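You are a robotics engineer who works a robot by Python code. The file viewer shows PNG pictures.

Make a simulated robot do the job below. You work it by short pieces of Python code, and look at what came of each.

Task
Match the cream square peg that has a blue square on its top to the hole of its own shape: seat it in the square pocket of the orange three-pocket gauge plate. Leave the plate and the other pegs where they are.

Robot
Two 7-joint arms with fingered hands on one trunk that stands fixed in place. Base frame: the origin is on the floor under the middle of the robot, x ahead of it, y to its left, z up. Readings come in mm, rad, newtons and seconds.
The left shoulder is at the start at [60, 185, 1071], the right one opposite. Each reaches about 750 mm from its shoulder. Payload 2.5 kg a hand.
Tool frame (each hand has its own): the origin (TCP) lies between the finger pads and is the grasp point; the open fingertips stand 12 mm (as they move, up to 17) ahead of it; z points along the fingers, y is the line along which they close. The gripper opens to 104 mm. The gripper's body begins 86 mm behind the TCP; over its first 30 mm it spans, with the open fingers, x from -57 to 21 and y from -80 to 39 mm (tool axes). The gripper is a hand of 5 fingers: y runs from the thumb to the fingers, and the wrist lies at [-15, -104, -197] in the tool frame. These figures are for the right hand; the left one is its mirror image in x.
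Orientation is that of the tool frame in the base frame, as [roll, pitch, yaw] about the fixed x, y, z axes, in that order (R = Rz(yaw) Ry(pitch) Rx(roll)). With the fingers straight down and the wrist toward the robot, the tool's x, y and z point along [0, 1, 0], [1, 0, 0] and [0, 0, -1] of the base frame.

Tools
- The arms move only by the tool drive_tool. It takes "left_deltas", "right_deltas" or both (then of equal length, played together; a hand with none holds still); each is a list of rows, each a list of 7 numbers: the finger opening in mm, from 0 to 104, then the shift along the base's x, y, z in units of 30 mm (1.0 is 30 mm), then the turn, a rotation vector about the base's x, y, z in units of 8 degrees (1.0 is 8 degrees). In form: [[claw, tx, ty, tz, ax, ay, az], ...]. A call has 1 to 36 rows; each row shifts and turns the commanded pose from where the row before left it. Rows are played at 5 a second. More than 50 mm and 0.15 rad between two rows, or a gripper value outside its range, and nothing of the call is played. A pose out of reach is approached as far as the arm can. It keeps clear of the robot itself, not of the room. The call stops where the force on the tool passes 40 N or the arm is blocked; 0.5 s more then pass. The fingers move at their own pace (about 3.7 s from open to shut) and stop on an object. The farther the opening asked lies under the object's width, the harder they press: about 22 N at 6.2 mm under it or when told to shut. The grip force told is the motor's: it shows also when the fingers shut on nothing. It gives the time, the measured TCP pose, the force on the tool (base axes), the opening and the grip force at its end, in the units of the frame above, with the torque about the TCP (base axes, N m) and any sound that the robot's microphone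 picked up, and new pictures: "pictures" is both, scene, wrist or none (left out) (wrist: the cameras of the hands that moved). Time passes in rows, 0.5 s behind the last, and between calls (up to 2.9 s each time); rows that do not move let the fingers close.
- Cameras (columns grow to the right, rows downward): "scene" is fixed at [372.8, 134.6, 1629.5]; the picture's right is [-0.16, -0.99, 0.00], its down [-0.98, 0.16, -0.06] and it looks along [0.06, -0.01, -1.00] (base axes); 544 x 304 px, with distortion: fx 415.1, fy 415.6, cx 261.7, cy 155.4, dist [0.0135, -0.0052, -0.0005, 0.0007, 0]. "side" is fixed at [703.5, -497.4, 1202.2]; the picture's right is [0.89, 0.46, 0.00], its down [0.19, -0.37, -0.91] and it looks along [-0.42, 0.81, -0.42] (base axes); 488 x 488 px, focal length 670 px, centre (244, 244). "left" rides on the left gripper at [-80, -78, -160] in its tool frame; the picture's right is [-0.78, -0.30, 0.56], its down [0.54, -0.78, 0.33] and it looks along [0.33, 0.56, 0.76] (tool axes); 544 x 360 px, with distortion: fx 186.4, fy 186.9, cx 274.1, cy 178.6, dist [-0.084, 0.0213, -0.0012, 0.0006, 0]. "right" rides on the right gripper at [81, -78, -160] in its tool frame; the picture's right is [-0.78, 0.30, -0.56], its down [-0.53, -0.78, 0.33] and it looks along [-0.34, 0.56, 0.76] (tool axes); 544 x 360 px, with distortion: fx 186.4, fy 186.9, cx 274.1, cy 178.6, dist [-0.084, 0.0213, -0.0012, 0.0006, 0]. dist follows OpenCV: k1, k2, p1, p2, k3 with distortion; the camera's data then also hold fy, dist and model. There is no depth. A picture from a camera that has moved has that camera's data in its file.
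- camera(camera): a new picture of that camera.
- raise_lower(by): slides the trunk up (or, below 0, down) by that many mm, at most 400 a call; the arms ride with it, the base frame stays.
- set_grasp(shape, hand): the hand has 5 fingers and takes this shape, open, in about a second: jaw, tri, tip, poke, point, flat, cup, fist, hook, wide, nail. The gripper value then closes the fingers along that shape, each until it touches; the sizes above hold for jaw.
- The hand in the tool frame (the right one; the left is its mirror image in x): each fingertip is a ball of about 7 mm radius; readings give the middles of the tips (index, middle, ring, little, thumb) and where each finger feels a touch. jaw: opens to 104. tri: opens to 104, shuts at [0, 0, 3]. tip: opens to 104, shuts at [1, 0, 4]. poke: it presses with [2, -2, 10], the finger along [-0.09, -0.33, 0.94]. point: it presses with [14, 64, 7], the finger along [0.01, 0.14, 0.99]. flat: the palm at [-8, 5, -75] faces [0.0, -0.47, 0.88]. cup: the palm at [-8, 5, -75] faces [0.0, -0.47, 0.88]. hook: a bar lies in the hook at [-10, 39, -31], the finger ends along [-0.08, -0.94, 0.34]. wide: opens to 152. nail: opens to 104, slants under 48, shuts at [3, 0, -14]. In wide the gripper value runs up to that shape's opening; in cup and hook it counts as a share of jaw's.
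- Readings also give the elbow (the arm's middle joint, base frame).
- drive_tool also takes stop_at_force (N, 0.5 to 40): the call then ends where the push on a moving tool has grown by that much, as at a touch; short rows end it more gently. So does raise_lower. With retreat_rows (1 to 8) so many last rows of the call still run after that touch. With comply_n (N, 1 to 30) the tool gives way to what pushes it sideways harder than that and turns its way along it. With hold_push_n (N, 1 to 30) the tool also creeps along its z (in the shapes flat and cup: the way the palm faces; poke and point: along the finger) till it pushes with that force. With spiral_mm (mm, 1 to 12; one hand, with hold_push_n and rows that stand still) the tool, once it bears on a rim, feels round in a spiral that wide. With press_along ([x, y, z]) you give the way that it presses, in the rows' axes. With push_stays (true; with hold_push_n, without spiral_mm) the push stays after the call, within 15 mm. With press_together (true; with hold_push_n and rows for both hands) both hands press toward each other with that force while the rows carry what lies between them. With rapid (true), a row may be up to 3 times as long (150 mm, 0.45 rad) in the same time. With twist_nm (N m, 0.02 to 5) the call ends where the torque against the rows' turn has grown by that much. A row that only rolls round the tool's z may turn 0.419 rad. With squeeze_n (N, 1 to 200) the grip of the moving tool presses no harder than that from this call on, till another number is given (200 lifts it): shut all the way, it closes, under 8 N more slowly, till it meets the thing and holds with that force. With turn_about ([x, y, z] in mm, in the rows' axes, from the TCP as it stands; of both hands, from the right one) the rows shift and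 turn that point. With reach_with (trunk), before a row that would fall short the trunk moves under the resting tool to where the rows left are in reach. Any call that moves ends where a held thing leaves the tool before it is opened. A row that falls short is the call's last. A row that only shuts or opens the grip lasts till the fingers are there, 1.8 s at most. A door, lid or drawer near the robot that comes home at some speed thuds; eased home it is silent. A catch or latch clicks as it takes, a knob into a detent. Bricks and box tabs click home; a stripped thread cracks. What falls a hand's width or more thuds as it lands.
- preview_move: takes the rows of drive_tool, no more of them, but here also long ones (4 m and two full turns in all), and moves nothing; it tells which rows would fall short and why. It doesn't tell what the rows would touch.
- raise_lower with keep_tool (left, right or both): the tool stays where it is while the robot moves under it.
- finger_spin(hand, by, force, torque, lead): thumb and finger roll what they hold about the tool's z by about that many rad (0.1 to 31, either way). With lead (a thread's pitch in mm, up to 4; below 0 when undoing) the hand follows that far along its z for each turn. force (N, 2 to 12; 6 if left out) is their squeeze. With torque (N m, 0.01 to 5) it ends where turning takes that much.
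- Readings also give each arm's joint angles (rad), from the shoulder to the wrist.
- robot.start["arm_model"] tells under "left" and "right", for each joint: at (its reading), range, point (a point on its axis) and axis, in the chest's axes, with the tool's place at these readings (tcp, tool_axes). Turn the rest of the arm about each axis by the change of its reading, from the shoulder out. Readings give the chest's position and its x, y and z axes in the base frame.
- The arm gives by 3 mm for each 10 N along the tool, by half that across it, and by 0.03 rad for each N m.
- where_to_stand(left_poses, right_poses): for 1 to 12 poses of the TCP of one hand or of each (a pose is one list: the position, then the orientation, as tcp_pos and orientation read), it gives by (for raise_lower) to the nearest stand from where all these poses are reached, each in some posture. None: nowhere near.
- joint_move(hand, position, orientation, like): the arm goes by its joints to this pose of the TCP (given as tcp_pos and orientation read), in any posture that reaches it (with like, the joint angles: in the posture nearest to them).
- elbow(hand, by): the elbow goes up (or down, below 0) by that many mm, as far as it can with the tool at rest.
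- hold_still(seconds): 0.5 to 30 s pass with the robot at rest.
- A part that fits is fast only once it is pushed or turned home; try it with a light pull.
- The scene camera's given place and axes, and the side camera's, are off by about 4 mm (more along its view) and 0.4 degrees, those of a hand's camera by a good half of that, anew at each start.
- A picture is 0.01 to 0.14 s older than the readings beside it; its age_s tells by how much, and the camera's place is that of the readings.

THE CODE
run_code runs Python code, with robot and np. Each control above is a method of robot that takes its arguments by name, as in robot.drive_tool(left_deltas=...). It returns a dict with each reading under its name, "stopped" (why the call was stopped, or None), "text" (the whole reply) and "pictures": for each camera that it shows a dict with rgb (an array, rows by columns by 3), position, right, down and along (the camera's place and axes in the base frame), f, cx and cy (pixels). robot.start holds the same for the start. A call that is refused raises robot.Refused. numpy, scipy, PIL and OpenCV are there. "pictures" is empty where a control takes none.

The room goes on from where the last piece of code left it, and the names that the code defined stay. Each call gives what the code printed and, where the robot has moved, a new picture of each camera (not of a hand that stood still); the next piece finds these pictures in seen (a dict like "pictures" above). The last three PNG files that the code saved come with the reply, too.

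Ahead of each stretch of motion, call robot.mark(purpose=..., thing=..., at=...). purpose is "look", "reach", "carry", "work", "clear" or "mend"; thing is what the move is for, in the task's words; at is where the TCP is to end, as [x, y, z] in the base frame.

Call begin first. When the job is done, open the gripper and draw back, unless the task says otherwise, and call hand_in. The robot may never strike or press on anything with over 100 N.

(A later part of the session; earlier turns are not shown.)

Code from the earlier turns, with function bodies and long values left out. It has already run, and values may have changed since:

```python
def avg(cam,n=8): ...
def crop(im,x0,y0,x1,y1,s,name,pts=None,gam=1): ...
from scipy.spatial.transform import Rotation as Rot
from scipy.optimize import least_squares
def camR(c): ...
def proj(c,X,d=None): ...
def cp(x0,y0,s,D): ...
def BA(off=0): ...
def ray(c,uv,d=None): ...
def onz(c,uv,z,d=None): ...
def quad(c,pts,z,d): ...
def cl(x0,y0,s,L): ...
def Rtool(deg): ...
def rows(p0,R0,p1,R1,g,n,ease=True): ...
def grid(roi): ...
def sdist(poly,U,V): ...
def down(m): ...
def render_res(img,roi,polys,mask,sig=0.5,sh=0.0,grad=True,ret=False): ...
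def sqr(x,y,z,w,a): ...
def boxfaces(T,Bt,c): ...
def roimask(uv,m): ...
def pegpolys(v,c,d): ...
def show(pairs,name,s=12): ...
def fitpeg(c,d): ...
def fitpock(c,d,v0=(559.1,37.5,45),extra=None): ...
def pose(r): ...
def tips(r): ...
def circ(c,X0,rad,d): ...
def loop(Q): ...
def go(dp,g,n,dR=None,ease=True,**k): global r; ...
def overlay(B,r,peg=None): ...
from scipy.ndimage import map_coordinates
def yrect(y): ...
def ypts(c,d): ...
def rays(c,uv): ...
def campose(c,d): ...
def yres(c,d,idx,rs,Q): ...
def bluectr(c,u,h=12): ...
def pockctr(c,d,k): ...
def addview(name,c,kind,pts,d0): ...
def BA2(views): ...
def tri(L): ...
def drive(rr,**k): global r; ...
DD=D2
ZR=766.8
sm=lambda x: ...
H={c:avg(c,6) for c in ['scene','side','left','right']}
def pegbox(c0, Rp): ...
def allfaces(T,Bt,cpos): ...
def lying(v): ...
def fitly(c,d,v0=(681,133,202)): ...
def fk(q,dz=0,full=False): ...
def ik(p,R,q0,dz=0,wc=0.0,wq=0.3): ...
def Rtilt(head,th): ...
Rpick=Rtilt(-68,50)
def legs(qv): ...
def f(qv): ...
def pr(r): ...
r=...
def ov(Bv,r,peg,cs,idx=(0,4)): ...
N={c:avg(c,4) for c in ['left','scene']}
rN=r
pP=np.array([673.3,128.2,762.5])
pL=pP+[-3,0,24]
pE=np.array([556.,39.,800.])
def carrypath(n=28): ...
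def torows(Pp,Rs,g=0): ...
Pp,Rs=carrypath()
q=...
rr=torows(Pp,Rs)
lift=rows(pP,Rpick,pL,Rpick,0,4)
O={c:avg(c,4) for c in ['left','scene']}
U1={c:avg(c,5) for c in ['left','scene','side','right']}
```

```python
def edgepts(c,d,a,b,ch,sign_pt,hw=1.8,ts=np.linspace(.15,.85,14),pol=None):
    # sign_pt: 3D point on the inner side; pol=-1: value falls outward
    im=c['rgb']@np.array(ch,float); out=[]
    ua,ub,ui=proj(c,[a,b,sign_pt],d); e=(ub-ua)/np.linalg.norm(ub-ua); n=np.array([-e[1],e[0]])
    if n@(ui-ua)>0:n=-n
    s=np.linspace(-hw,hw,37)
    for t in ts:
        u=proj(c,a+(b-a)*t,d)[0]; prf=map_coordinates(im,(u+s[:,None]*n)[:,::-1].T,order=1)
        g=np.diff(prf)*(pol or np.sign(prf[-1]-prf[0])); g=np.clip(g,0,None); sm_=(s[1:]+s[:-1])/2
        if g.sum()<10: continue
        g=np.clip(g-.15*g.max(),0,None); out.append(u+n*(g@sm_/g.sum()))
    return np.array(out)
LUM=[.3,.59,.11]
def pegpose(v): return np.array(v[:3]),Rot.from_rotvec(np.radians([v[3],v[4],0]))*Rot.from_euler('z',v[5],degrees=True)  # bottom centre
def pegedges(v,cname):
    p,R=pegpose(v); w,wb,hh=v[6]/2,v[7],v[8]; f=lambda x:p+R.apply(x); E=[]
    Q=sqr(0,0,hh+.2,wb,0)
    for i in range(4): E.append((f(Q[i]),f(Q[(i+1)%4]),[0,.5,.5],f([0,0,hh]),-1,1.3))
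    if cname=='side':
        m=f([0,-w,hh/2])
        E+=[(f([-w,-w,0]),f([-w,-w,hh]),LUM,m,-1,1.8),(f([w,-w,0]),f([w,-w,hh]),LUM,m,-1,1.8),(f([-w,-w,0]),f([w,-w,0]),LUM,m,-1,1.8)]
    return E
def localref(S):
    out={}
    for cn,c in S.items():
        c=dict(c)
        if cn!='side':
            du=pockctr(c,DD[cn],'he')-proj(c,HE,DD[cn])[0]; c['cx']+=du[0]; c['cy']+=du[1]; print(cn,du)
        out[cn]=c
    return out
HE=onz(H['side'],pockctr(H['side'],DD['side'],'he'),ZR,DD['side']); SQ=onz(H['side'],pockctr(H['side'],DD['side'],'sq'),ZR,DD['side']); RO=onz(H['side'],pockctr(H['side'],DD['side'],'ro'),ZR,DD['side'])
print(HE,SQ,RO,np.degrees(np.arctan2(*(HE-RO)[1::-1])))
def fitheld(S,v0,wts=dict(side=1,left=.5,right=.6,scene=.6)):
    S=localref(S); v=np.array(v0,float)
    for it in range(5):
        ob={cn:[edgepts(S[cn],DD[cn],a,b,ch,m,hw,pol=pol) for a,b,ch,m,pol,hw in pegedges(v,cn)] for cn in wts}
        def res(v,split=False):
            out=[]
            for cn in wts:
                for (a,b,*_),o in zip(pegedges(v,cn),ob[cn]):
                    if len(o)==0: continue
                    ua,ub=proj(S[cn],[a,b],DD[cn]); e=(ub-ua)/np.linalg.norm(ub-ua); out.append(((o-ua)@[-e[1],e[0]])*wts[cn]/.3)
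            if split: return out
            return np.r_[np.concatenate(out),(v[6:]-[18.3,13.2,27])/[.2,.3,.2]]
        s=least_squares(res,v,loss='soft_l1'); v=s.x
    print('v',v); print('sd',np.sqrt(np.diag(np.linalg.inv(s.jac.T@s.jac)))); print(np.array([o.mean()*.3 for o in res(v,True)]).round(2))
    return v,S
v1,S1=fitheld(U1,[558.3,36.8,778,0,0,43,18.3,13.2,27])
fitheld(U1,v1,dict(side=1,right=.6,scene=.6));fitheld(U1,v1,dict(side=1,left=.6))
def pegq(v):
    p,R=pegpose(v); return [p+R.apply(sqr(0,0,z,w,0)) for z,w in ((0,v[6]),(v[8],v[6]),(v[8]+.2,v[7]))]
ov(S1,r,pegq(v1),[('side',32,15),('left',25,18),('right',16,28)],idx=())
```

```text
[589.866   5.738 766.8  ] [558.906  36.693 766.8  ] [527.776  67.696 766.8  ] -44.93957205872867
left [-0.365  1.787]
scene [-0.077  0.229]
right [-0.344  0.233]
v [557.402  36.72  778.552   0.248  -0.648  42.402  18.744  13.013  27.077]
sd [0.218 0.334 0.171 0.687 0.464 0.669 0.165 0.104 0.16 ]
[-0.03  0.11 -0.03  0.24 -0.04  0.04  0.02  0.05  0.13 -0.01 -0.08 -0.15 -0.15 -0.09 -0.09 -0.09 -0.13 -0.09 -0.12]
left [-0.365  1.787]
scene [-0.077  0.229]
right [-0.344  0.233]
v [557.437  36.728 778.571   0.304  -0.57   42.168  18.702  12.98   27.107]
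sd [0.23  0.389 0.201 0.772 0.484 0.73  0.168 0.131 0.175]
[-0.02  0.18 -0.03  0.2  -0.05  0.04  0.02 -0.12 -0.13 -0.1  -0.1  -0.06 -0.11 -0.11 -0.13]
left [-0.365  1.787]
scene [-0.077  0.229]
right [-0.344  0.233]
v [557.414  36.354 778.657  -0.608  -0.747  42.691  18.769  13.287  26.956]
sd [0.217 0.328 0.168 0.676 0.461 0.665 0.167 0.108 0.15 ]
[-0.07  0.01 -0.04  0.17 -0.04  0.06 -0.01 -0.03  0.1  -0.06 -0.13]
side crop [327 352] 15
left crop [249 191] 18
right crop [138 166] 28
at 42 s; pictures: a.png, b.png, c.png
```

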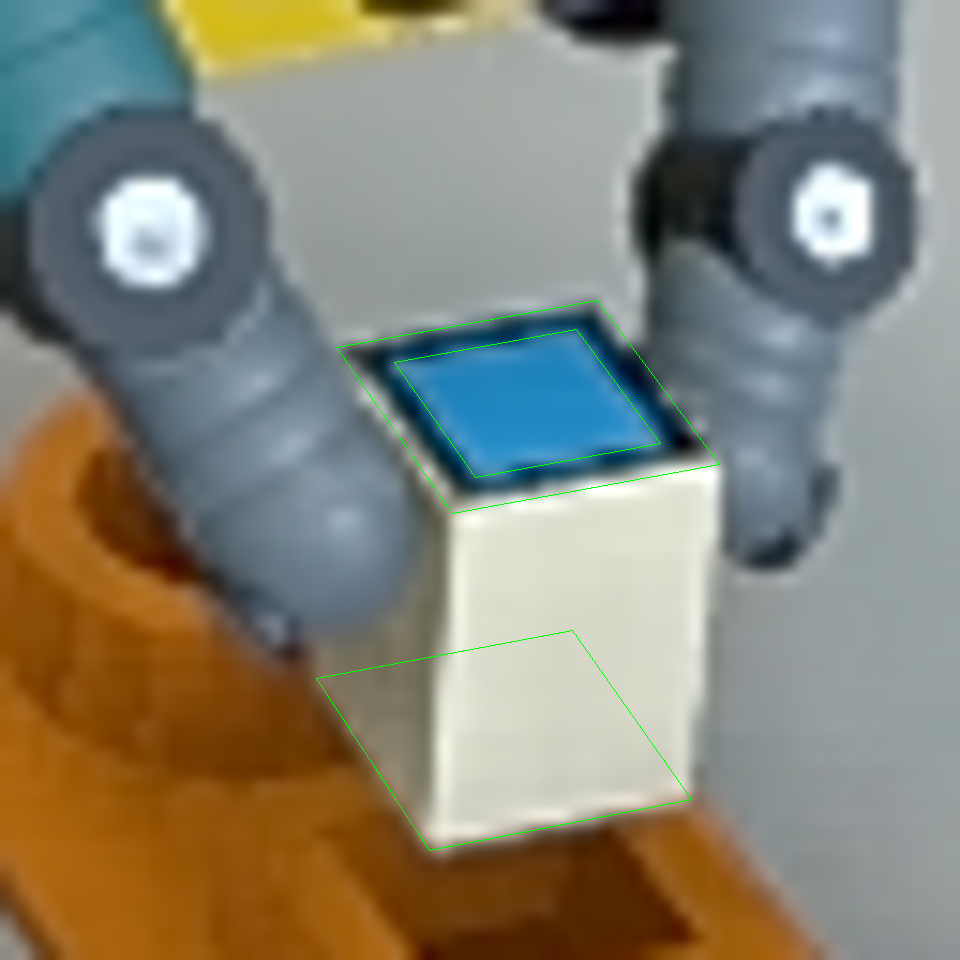

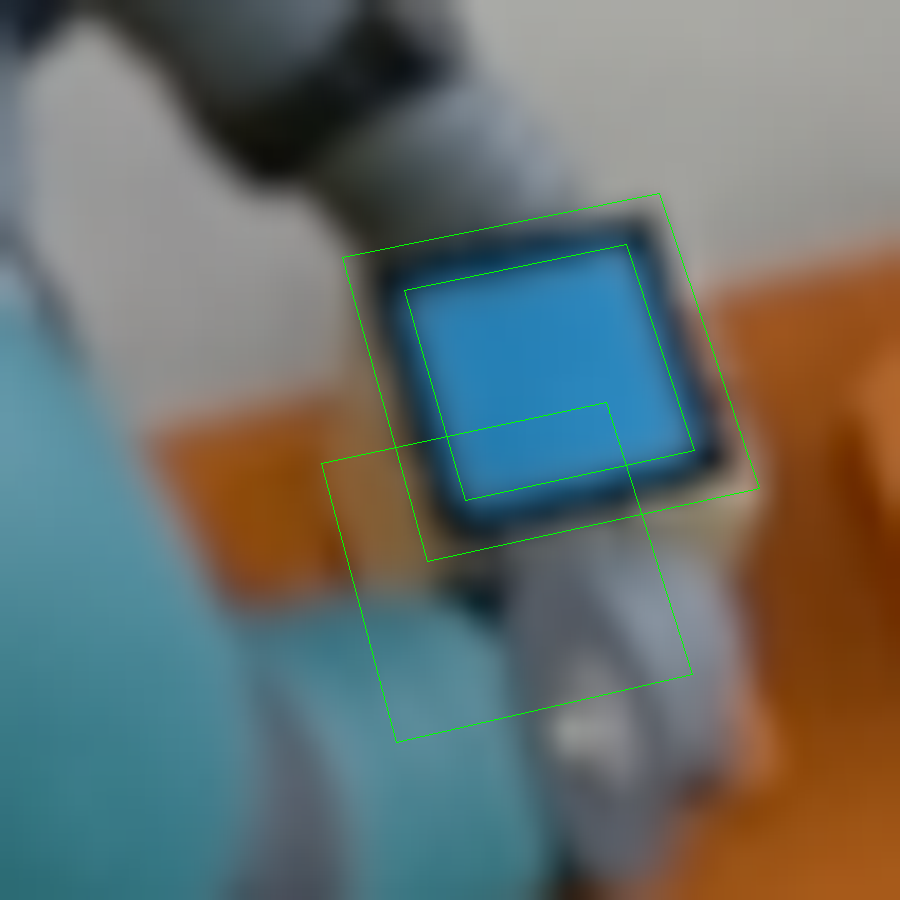

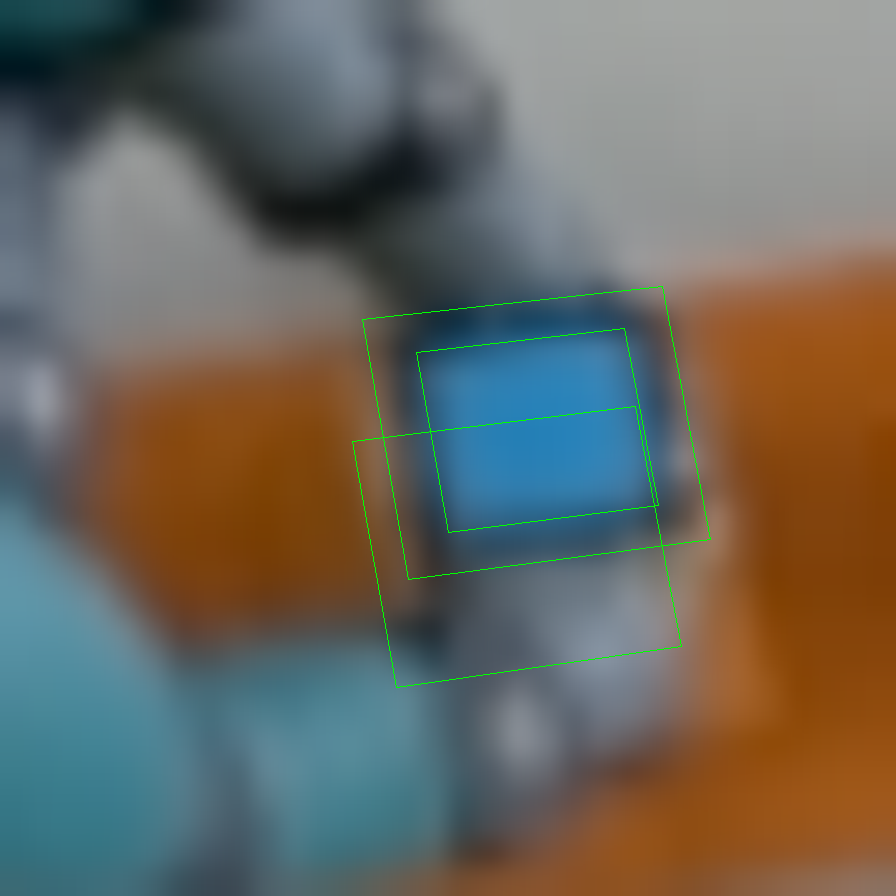

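```python
dR=Rot.from_rotvec(np.radians([0,0.5,2.4])); arm=v1[:3]-pE
dp=np.array([1.45,0.1,-9.8])-(dR.apply(arm)-arm); print(dp)
go(dp,0,4,dR)
U2={c:avg(c,5) for c in ['left','scene','side','right']}; rU2=r
v2,S2=fitheld(U2,[558.85,36.75,768.8,0,0,44.8,18.5,13.1,27])
fitheld(U2,v2,dict(side=1,right=.6,scene=.6));fitheld(U2,v2,dict(side=1,left=.6))
ov(S2,r,pegq(v2),[('side',32,15),('left',25,18)],idx=())
crop(U2['side']['rgb'],327,370,397,440,14,'c.png')
```

```text
[ 1.543  0.043 -9.788]
clock: 43.6
left_tcp_pos: [557.9, 38.9, 788.3]
left_orientation: [-3.13, 0.693, 2.399]
left_force: [-0.2, -0.1, 0.5]
left_moment: [-0.01, 0.0, -0.02]
left_grip_width: 9.8
left_grip_force: 6.8
left_shape: tip
left_fingertips: [[-1.0, 13.7, 5.3], [8.2, -1.7, -58.0], [24.3, -4.1, -66.2], [36.7, -4.6, -70.5], [-2.0, -16.6, 3.0]]
left_touch: [[-1.5, 8.5, 5.1], -, -, -, [-0.6, -10.1, 4.1]]
left_joint angles: [0.539, 0.201, -0.723, 1.714, -0.164, -1.375, 1.801]
left_elbow: [208.9, 225.9, 848.2]
left joints allow a turn about the tool's z of: [6.283, -2.269]
left [-0.848  1.718]
scene [-0.08   0.222]
right [-0.329  0.247]
v [560.246  37.08  767.181   0.87   -0.17   44.778  18.661  13.006  27.119]
sd [0.215 0.344 0.19  0.699 0.456 0.651 0.173 0.105 0.181]
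[ 0.    0.05  0.    0.23 -0.02  0.04  0.02 -0.01  0.14  0.04 -0.12 -0.05 -0.19 -0.17 -0.13 -0.03 -0.09 -0.09 -0.13]
left [-0.848  1.718]
scene [-0.08   0.222]
right [-0.329  0.247]
v [560.236  37.274 767.055   0.949  -0.1    44.558  18.625  12.985  27.161]
sd [0.226 0.405 0.226 0.804 0.474 0.703 0.175 0.131 0.205]
[ 0.    0.12 -0.    0.19 -0.03  0.03  0.03 -0.08 -0.16 -0.15 -0.15 -0.06 -0.04 -0.05 -0.16]
left [-0.848  1.718]
scene [-0.08   0.222]
right [-0.329  0.247]
v [560.296  36.637 767.38    0.143  -0.248  44.972  18.665  13.239  26.999]
sd [0.213 0.324 0.173 0.663 0.452 0.654 0.175 0.108 0.157]
[-0.04 -0.02 -0.01  0.17 -0.02  0.05 -0.   -0.02  0.11 -0.06 -0.17]
side crop [329 364] 15
left crop [249 191] 18
at 44 s; pictures: scene, left, side, a.png, b.png, c.png
```

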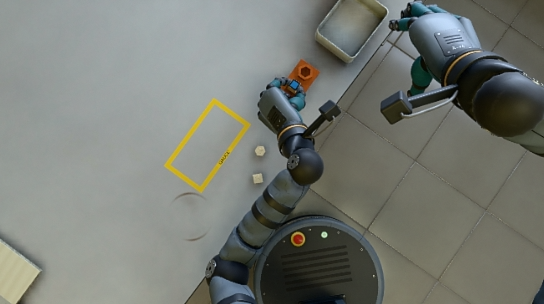

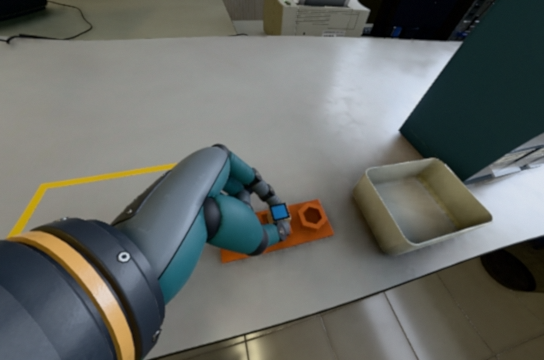

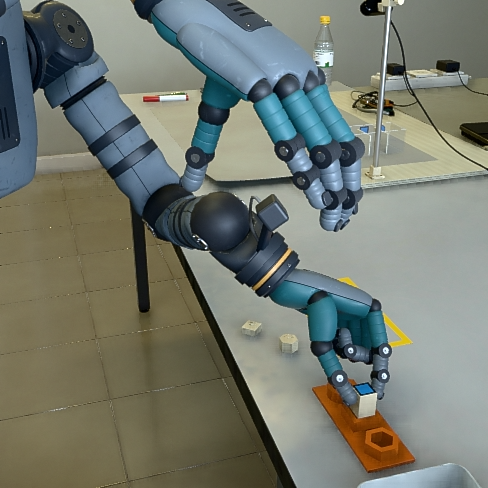

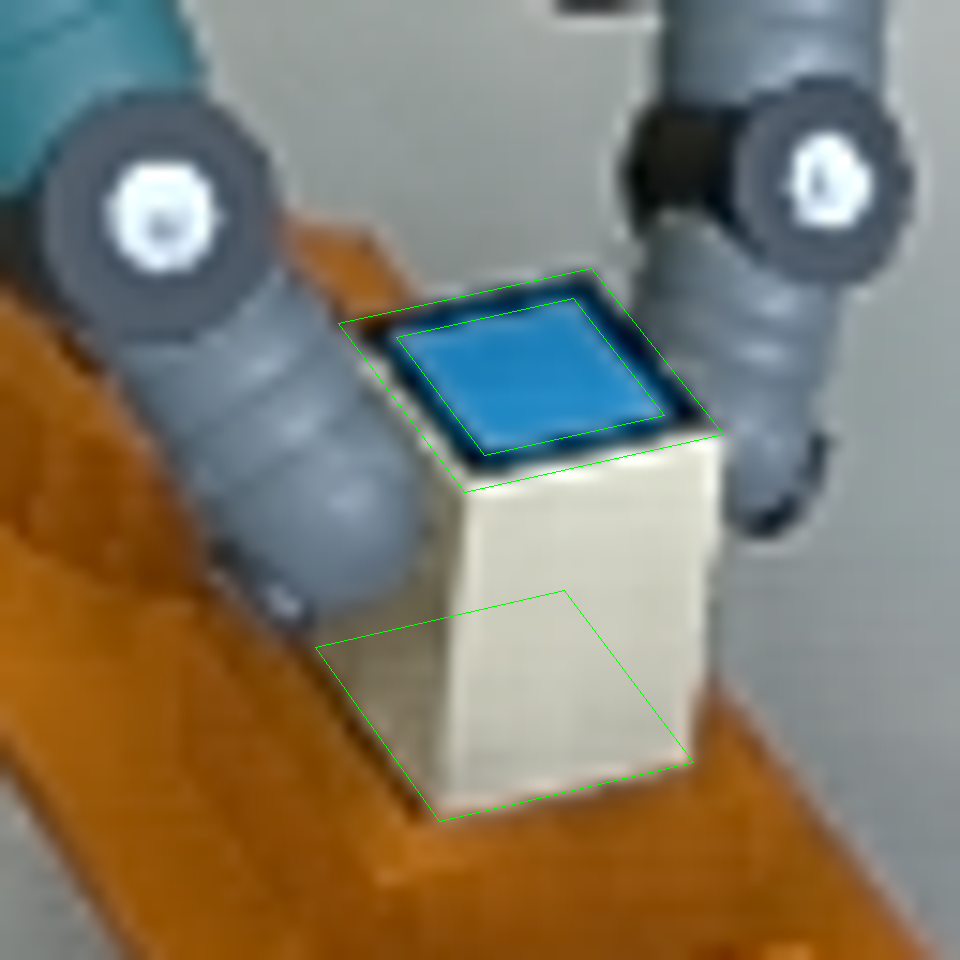

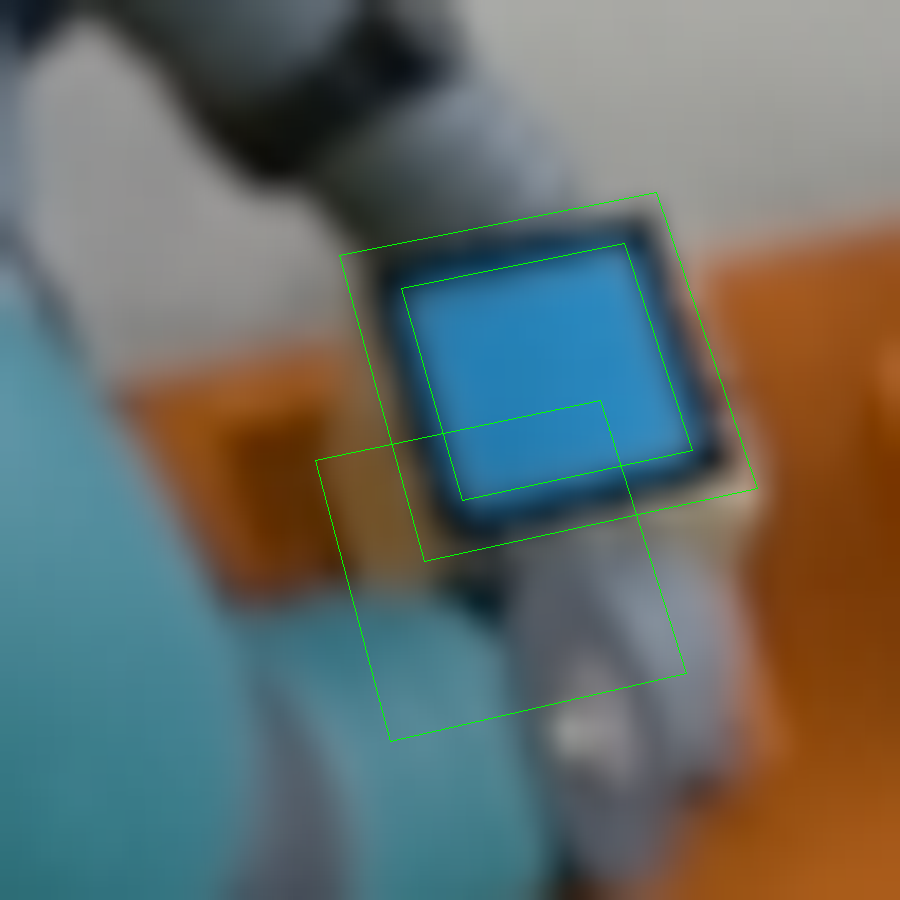

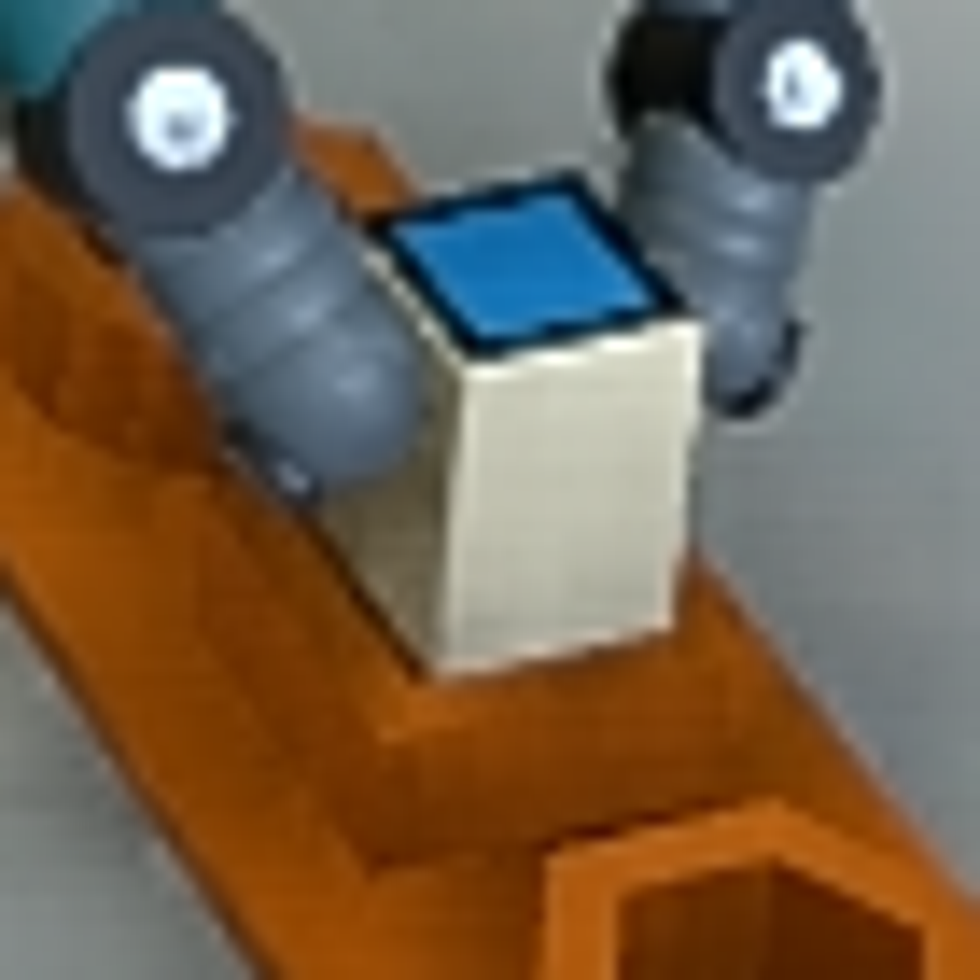

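```python
def meas(v0):
    Uv={c:avg(c,4) for c in ['left','scene','side','right']}
    v,Sv=fitheld(Uv,v0)
    crop(Uv['side']['rgb'],327,370,397,440,14,'a.png',gam=.8); crop(Uv['left']['rgb'],249,187,309,247,15,'b.png',gam=.8)
    return v,Uv
go([-1.3,-0.2,0],0,2)
v3,U3=meas(v2+np.r_[-1.3,-.2,np.zeros(7)])
```

```text
clock: 44.2
left_tcp_pos: [556.2, 38.6, 789.7]
left_orientation: [-3.133, 0.693, 2.397]
left_force: [0.3, 0.3, -0.2]
left_moment: [-0.04, 0.01, 0.0]
left_grip_width: 10.8
left_grip_force: 7.4
left_shape: tip
left_fingertips: [[-1.1, 13.3, 3.8], [8.2, -1.7, -58.0], [24.3, -4.1, -66.2], [36.7, -4.6, -70.5], [-1.0, -15.9, 4.1]]
left_touch: [[-1.2, 8.4, 3.9], -, -, -, [-1.2, -10.7, 3.0]]
left_joint angles: [0.536, 0.202, -0.723, 1.721, -0.166, -1.381, 1.801]
left_elbow: [208.6, 224.1, 847.7]
left joints allow a turn about the tool's z of: [6.283, -2.269]
left [0.739 1.43 ]
scene [-0.072  0.226]
right [-0.334  0.245]
v [558.294  36.857 767.683   0.128   1.002  47.573  18.754  13.008  27.042]
sd [0.22  0.328 0.176 0.668 0.464 0.643 0.187 0.104 0.163]
[ 0.    0.1  -0.04  0.14 -0.01  0.05  0.01  0.05  0.15  0.02 -0.09 -0.13 -0.17 -0.08 -0.07 -0.06 -0.14 -0.09 -0.09]
at 44 s; pictures: scene, side, a.png, b.png
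```

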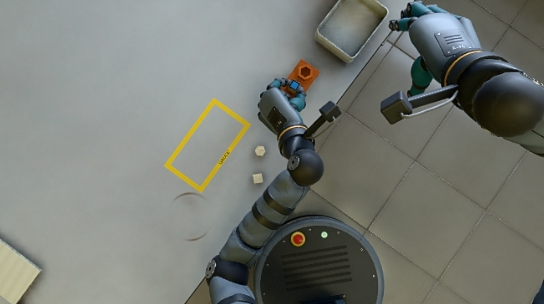

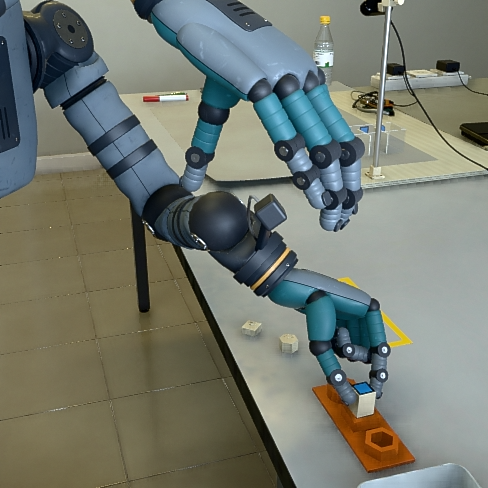

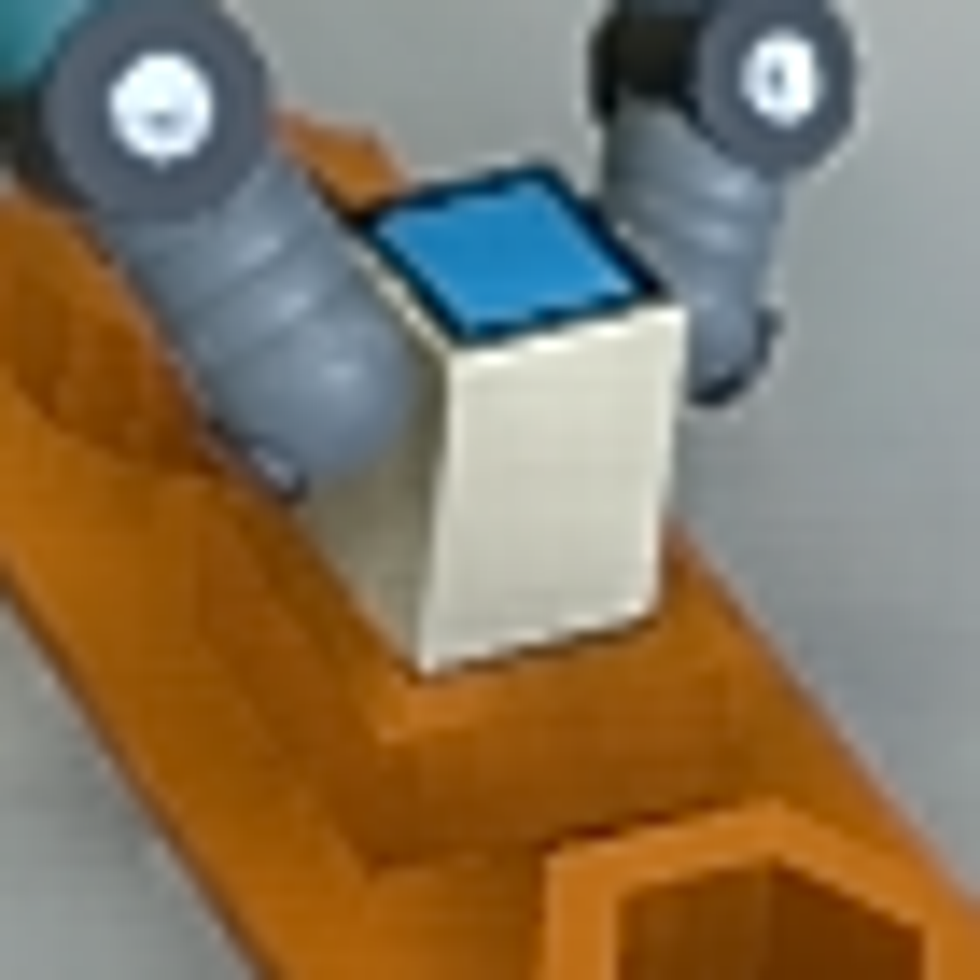

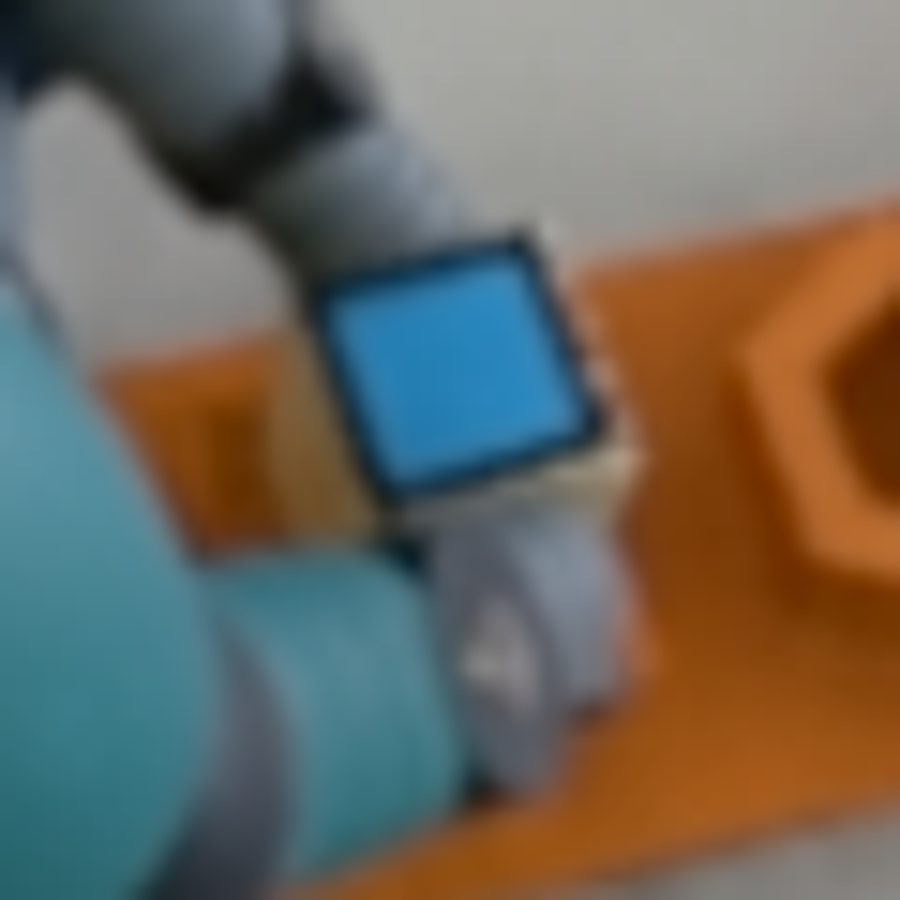

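```python
def corr(v,dz=0,gain=1,gr=1):
    dR=Rot.from_rotvec(np.radians(gr*np.array([-.7*v[3],-.7*v[4],44.9-v[5]]))); arm=np.array([2,-2,-22.])
    return np.r_[gain*(np.array([558.85,36.75])-v[:2]),dz]-(dR.apply(arm)-arm),dR
dp,dR=corr(v3,0,.7,.9); print(dp)
go(dp,0,2,dR)
v4,U4=meas([558.8,36.8,767.5,0,0,45,18.6,13,27])
```

```text
[ 0.233  0.044 -0.026]
clock: 44.9
left_tcp_pos: [556.4, 38.9, 789.4]
left_orientation: [-3.141, 0.704, 2.351]
left_force: [0.2, 0.6, -0.2]
left_moment: [-0.02, -0.01, 0.01]
left_grip_width: 10.8
left_grip_force: 7.5
left_shape: tip
left_fingertips: [[-1.1, 13.3, 3.8], [8.2, -1.7, -58.0], [24.3, -4.1, -66.2], [36.7, -4.6, -70.5], [-1.0, -15.9, 4.1]]
left_touch: [[-0.7, 7.7, 3.6], -, -, -, [0.0, -11.0, 3.2]]
left_joint angles: [0.529, 0.227, -0.721, 1.733, -0.14, -1.335, 1.777]
left_elbow: [206.9, 235.2, 848.9]
left joints allow a turn about the tool's z of: [6.283, -2.443]
left [-0.725  0.67 ]
scene [-0.059  0.238]
right [-0.336  0.242]
v [558.609  36.983 767.554  -0.061   0.411  45.22   18.704  13.065  27.008]
sd [0.218 0.32  0.17  0.656 0.461 0.642 0.179 0.102 0.157]
[-0.03  0.13 -0.04  0.17 -0.03  0.06 -0.    0.04  0.06 -0.   -0.05 -0.13 -0.18 -0.06 -0.08 -0.06 -0.02 -0.1  -0.11]
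at 45 s; pictures: scene, side, a.png, b.png
```

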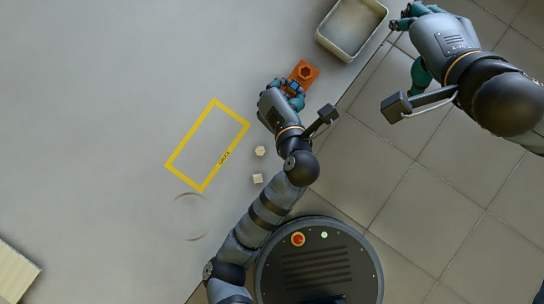

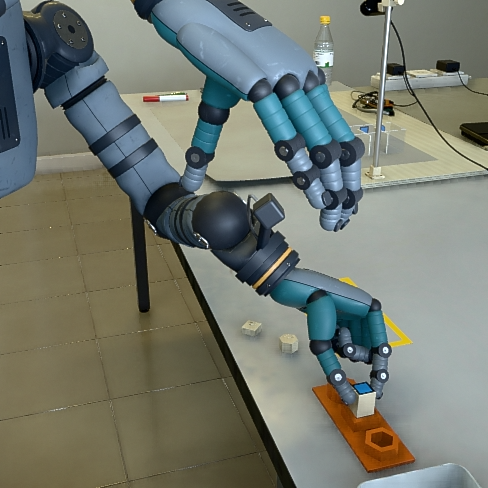

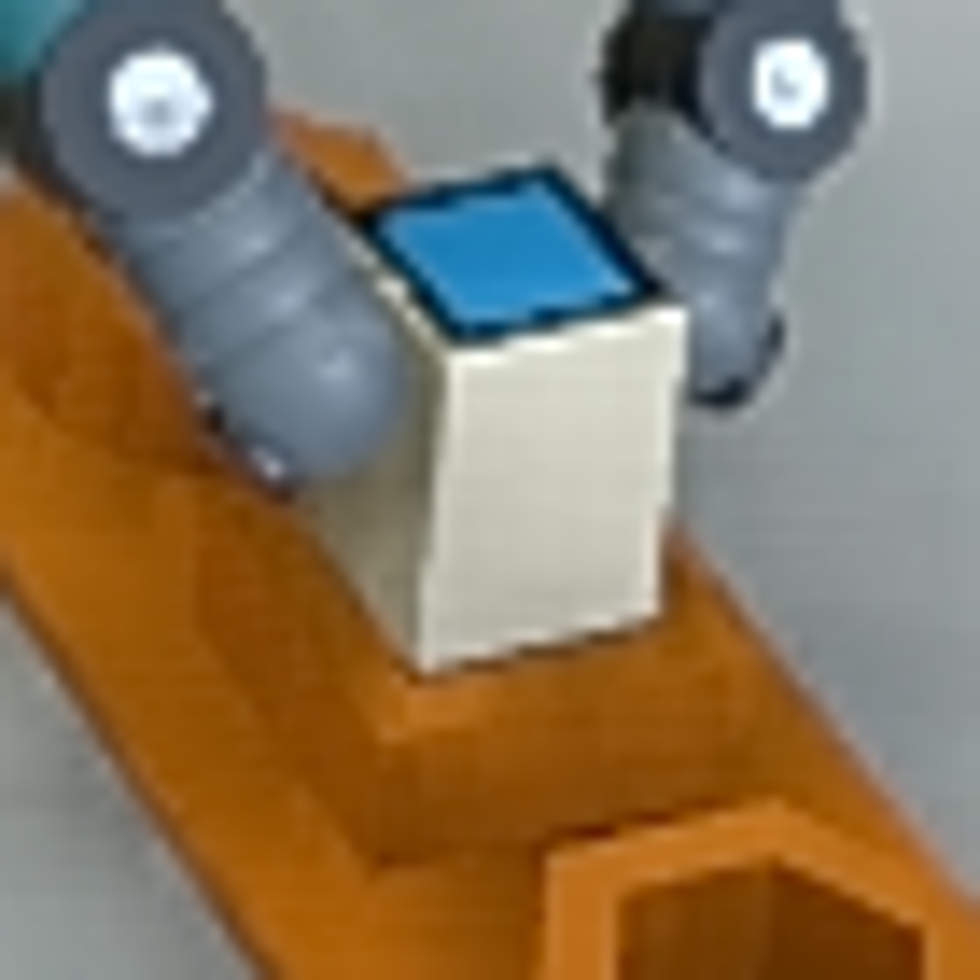

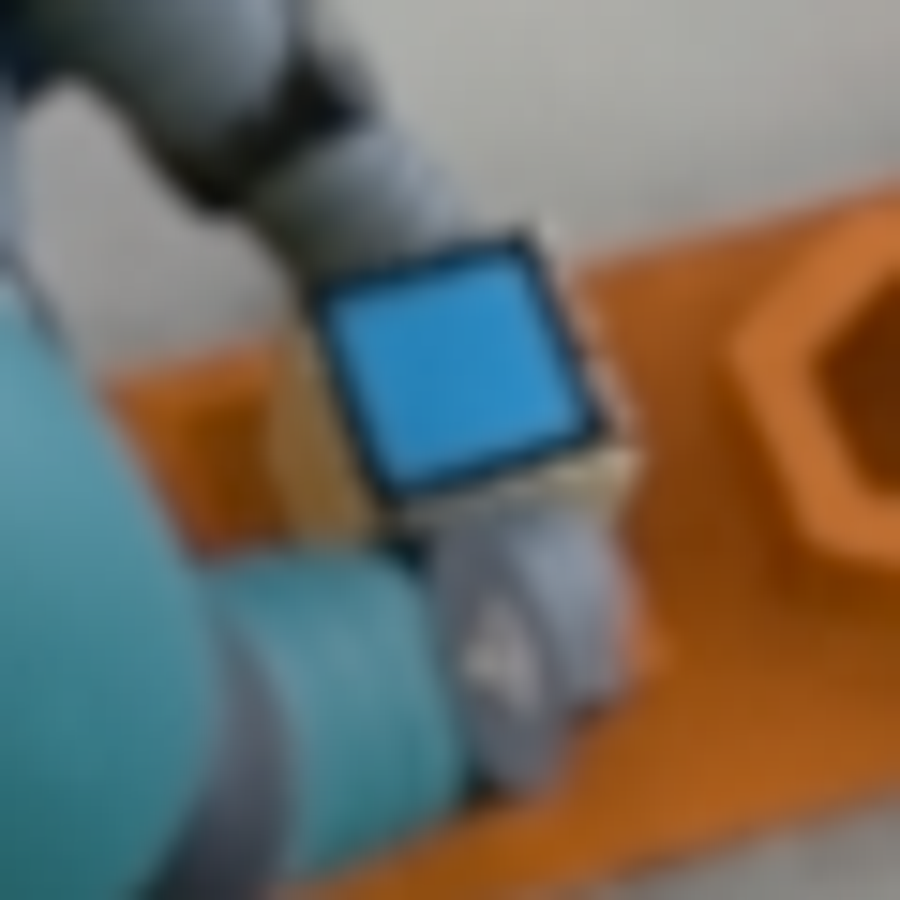

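```python
robot.mark(purpose='work',thing='cream square peg into the square pocket',at=[556.5,38.8,776.5])
drive([[0,.2/30,-.15/30,-.5/30,0,0,0]]+[[0,0,0,-1/30,0,0,0]]*6,stop_at_force=3)
U5={c:avg(c,4) for c in ['left','scene','side','right']}
def look(Uv):
    crop(Uv['side']['rgb'],327,370,397,440,14,'a.png',gam=.8); crop(Uv['left']['rgb'],249,187,309,247,15,'b.png',gam=.8)
    Sv=localref(Uv)
    print('top',tri([ray(Sv[c],bluectr(Sv[c],proj(Sv[c],[558.8,36.8,787],DD[c])[0],h),DD[c]) for c,h in (('side',12),('right',6))]))
look(U5)
```

```text
clock: 46.4
left_tcp_pos: [558.2, 37.8, 788.3]
left_orientation: [-3.141, 0.704, 2.351]
left_force: [-0.5, -0.7, 0.9]
left_moment: [-0.02, -0.01, 0.02]
left_grip_width: 10.7
left_grip_force: 6.0
left_shape: tip
left_fingertips: [[-1.1, 13.3, 3.8], [8.2, -1.7, -58.0], [24.3, -4.1, -66.2], [36.7, -4.6, -70.5], [-1.0, -15.9, 4.1]]
left_touch: [[-1.0, 8.1, 4.7], -, -, -, [-0.8, -10.5, 4.6]]
left_joint angles: [0.527, 0.223, -0.719, 1.728, -0.141, -1.332, 1.777]
left_elbow: [207.8, 231.4, 848.8]
left joints allow a turn about the tool's z of: [6.283, -2.443]
stopped in row 5 (left hand): the force on the tool changed by as much as was asked; the commanded pose now lies on the row's line, as far along as the tool got
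left [-0.746  0.778]
scene [-0.049  0.235]
right [-0.336  0.292]
top (array([559.265,  36.315, 793.987]), [np.float64(0.06), np.float64(0.06)])
at 46 s; pictures: scene, side, a.png, b.png
```

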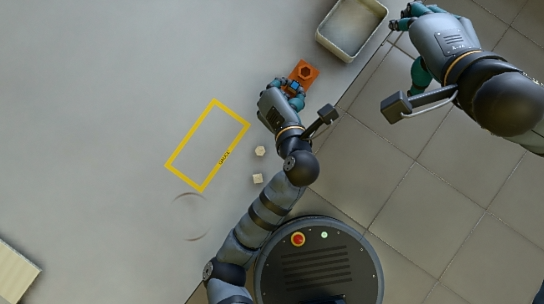

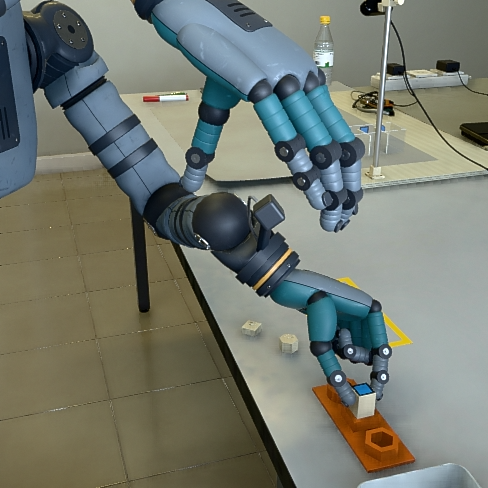

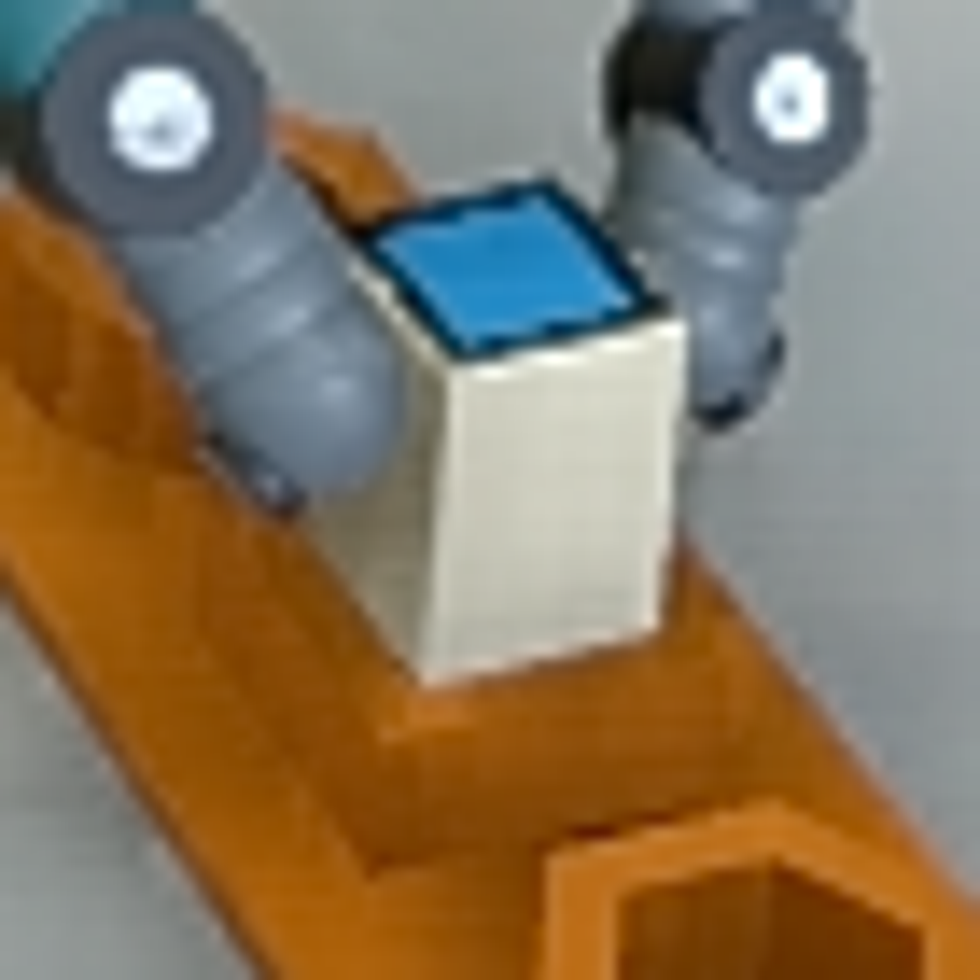

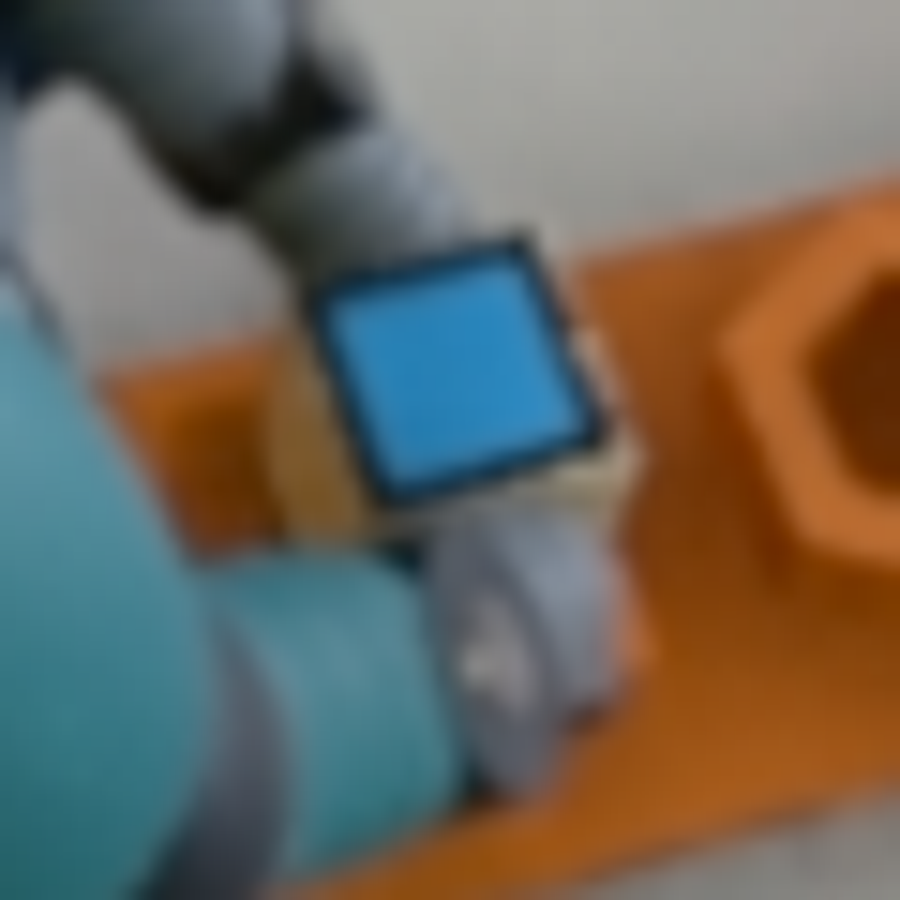

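```python
v5,S5=fitheld(U5,[558.9,36.6,766.8,0,0,45,18.6,13,27])
e1=np.array([1,1,0])/2**.5; e2=np.array([-1,1,0])/2**.5; O0=np.array([558.85,36.75,ZR])
L=lambda a,b,z=0:O0+a*e1+b*e2+np.array([0,0,z])
def loc(c,pts,d=DD['side']):
    Q=np.array([onz(c,u,ZR,d) for u in pts])-O0; return np.c_[Q@e1,Q@e2]
def lin(c): 
    q=dict(c); q['rgb']=255*(c['rgb']/255)**2.2; return q
for tr in (lambda c:c,lin):
  for nm,Sx,a,b,pol in [('pock front',H,(-9.5,-9.5),(9.5,-9.5),1),('pock back',H,(-9.5,9.5),(9.5,9.5),1),('pock left',H,(-9.5,-9.5),(-9.5,9.5),1),('pock right',H,(9.5,-9.5),(9.5,9.5),1),('peg front',U5,(-9.5,-9.5),(9.5,-9.5),-1),('peg left',U5,(-9.5,-9.5),(-9.5,4),-1)]:
    c=tr(Sx['side']); o=edgepts(c,DD['side'],L(*a),L(*b),LUM if nm!='peg left' else [0,0,1],O0,1.8,np.linspace(.12,.88,30),pol)
    if len(o)<3: continue
    Q=loc(c,o)
    if a[0]==b[0]: Q=Q[:,::-1]
    k=np.polyfit(Q[:,0],Q[:,1],1); print(nm,round(k[1],2),'slope deg',round(np.degrees(k[0]),1))
for nm,Sx in (('a.png',U5),('b.png',H)):
    crop(Sx['side']['rgb'],340,395,385,430,22,nm,[proj(H['side'],loop(sqr(*O0,19,44.9)),DD['side'])],gam=.8)
```

```text
left [-0.746  0.778]
scene [-0.049  0.235]
right [-0.336  0.292]
v [559.262  36.655 766.661   0.573  -0.387  45.453  18.697  13.079  27.095]
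sd [0.218 0.332 0.18  0.678 0.462 0.656 0.175 0.101 0.172]
[ 0.02  0.11 -0.02  0.15  0.    0.05  0.02  0.07  0.09 -0.01 -0.06 -0.11 -0.25 -0.1  -0.1  -0.11 -0.07 -0.03 -0.15]
pock front -9.35 slope deg -0.5
pock back 9.7 slope deg -0.8
pock left -9.53 slope deg 0.3
pock right 9.46 slope deg -0.3
peg front -9.91 slope deg 0.7
peg left -9.56 slope deg -1.6
pock front -9.46 slope deg -0.7
pock back 9.77 slope deg -0.9
pock left -9.62 slope deg 0.4
pock right 9.55 slope deg -0.1
peg front -9.79 slope deg 0.6
peg left -9.2 slope deg -1.6
at 46 s; pictures: a.png, b.png
```

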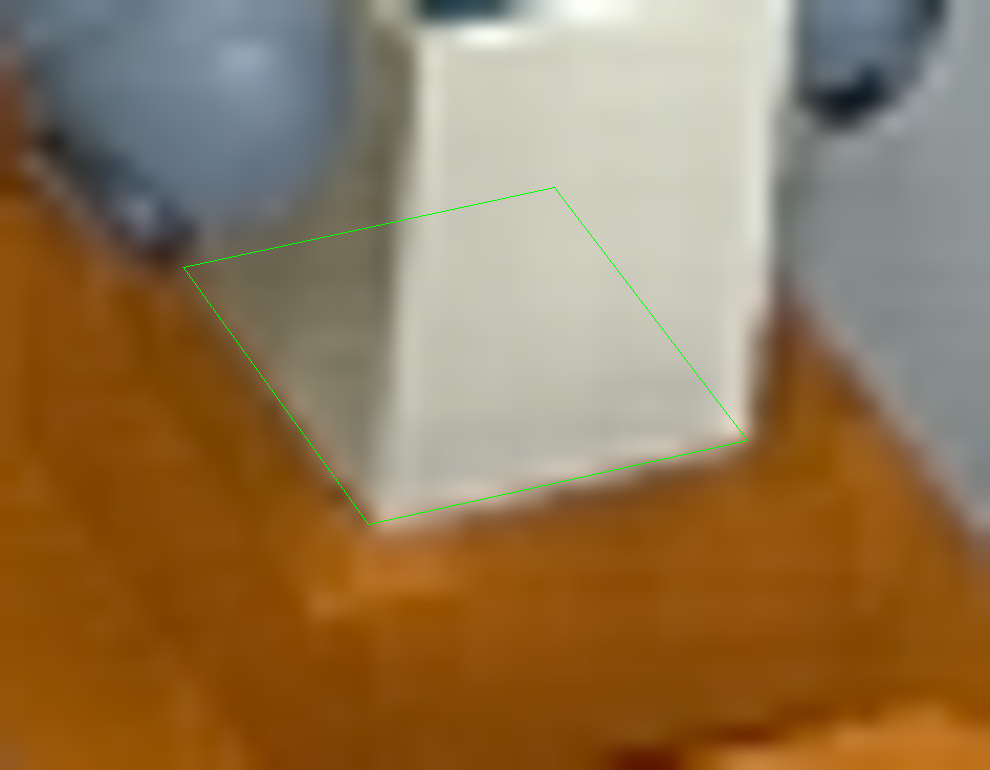

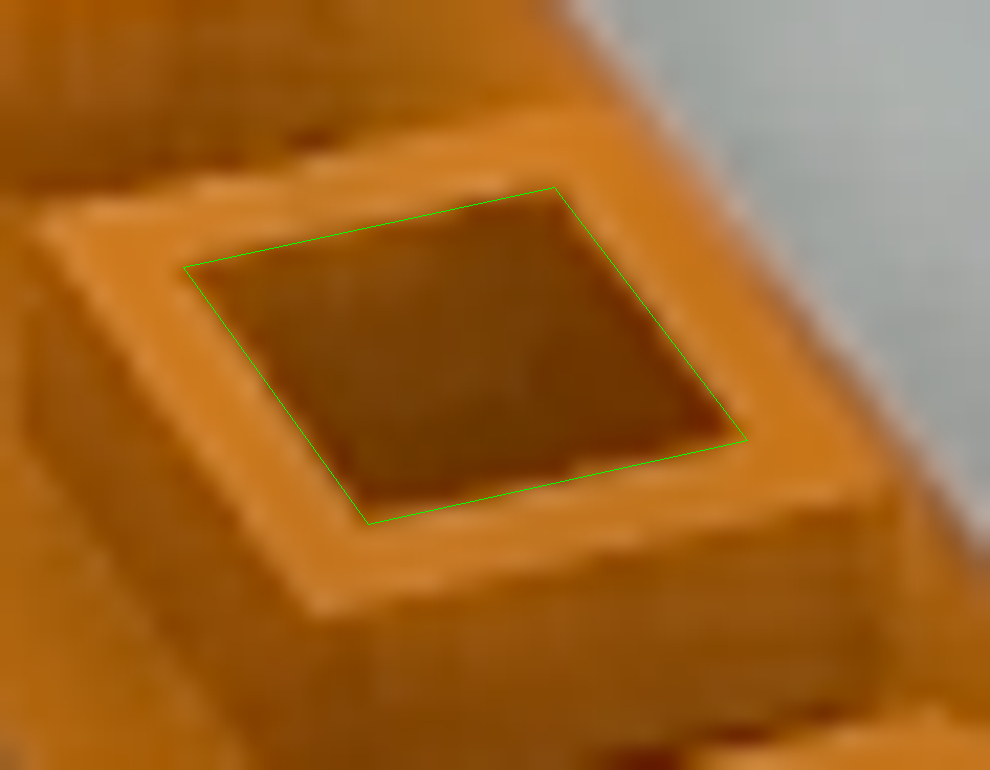

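```python
d=(0.75*e2-0.15*e1)/30
drive([[0,d[0],d[1],0,0,0,-0.6/8],[0,0,0,-.3/30,0,0,0]]+[[0,0,0,-1/30,0,0,0]]*6,stop_at_force=3)
U6={c:avg(c,4) for c in ['left','scene','side','right']}
look(U6)
```

```text
clock: 48.3
left_tcp_pos: [556.4, 38.6, 782.3]
left_orientation: [-3.14, 0.701, 2.341]
left_force: [-0.1, -0.5, 0.4]
left_moment: [0.0, 0.02, 0.01]
left_grip_width: 10.8
left_grip_force: 7.2
left_shape: tip
left_fingertips: [[-1.1, 13.3, 3.8], [8.2, -1.7, -58.0], [24.3, -4.1, -66.2], [36.7, -4.6, -70.5], [-0.3, -16.3, 4.1]]
left_touch: [[-1.2, 7.7, 3.6], -, -, -, [0.3, -10.9, 3.3]]
left_joint angles: [0.515, 0.232, -0.719, 1.723, -0.141, -1.306, 1.775]
left_elbow: [203.3, 235.1, 847.3]
left joints allow a turn about the tool's z of: [6.283, -2.443]
left [-0.407  1.585]
scene [-0.192  0.583]
right [-0.673  0.288]
top (array([558.149,  36.664, 787.629]), [np.float64(0.23), np.float64(0.23)])
at 48 s; pictures: scene, left, side, a.png, b.png
```

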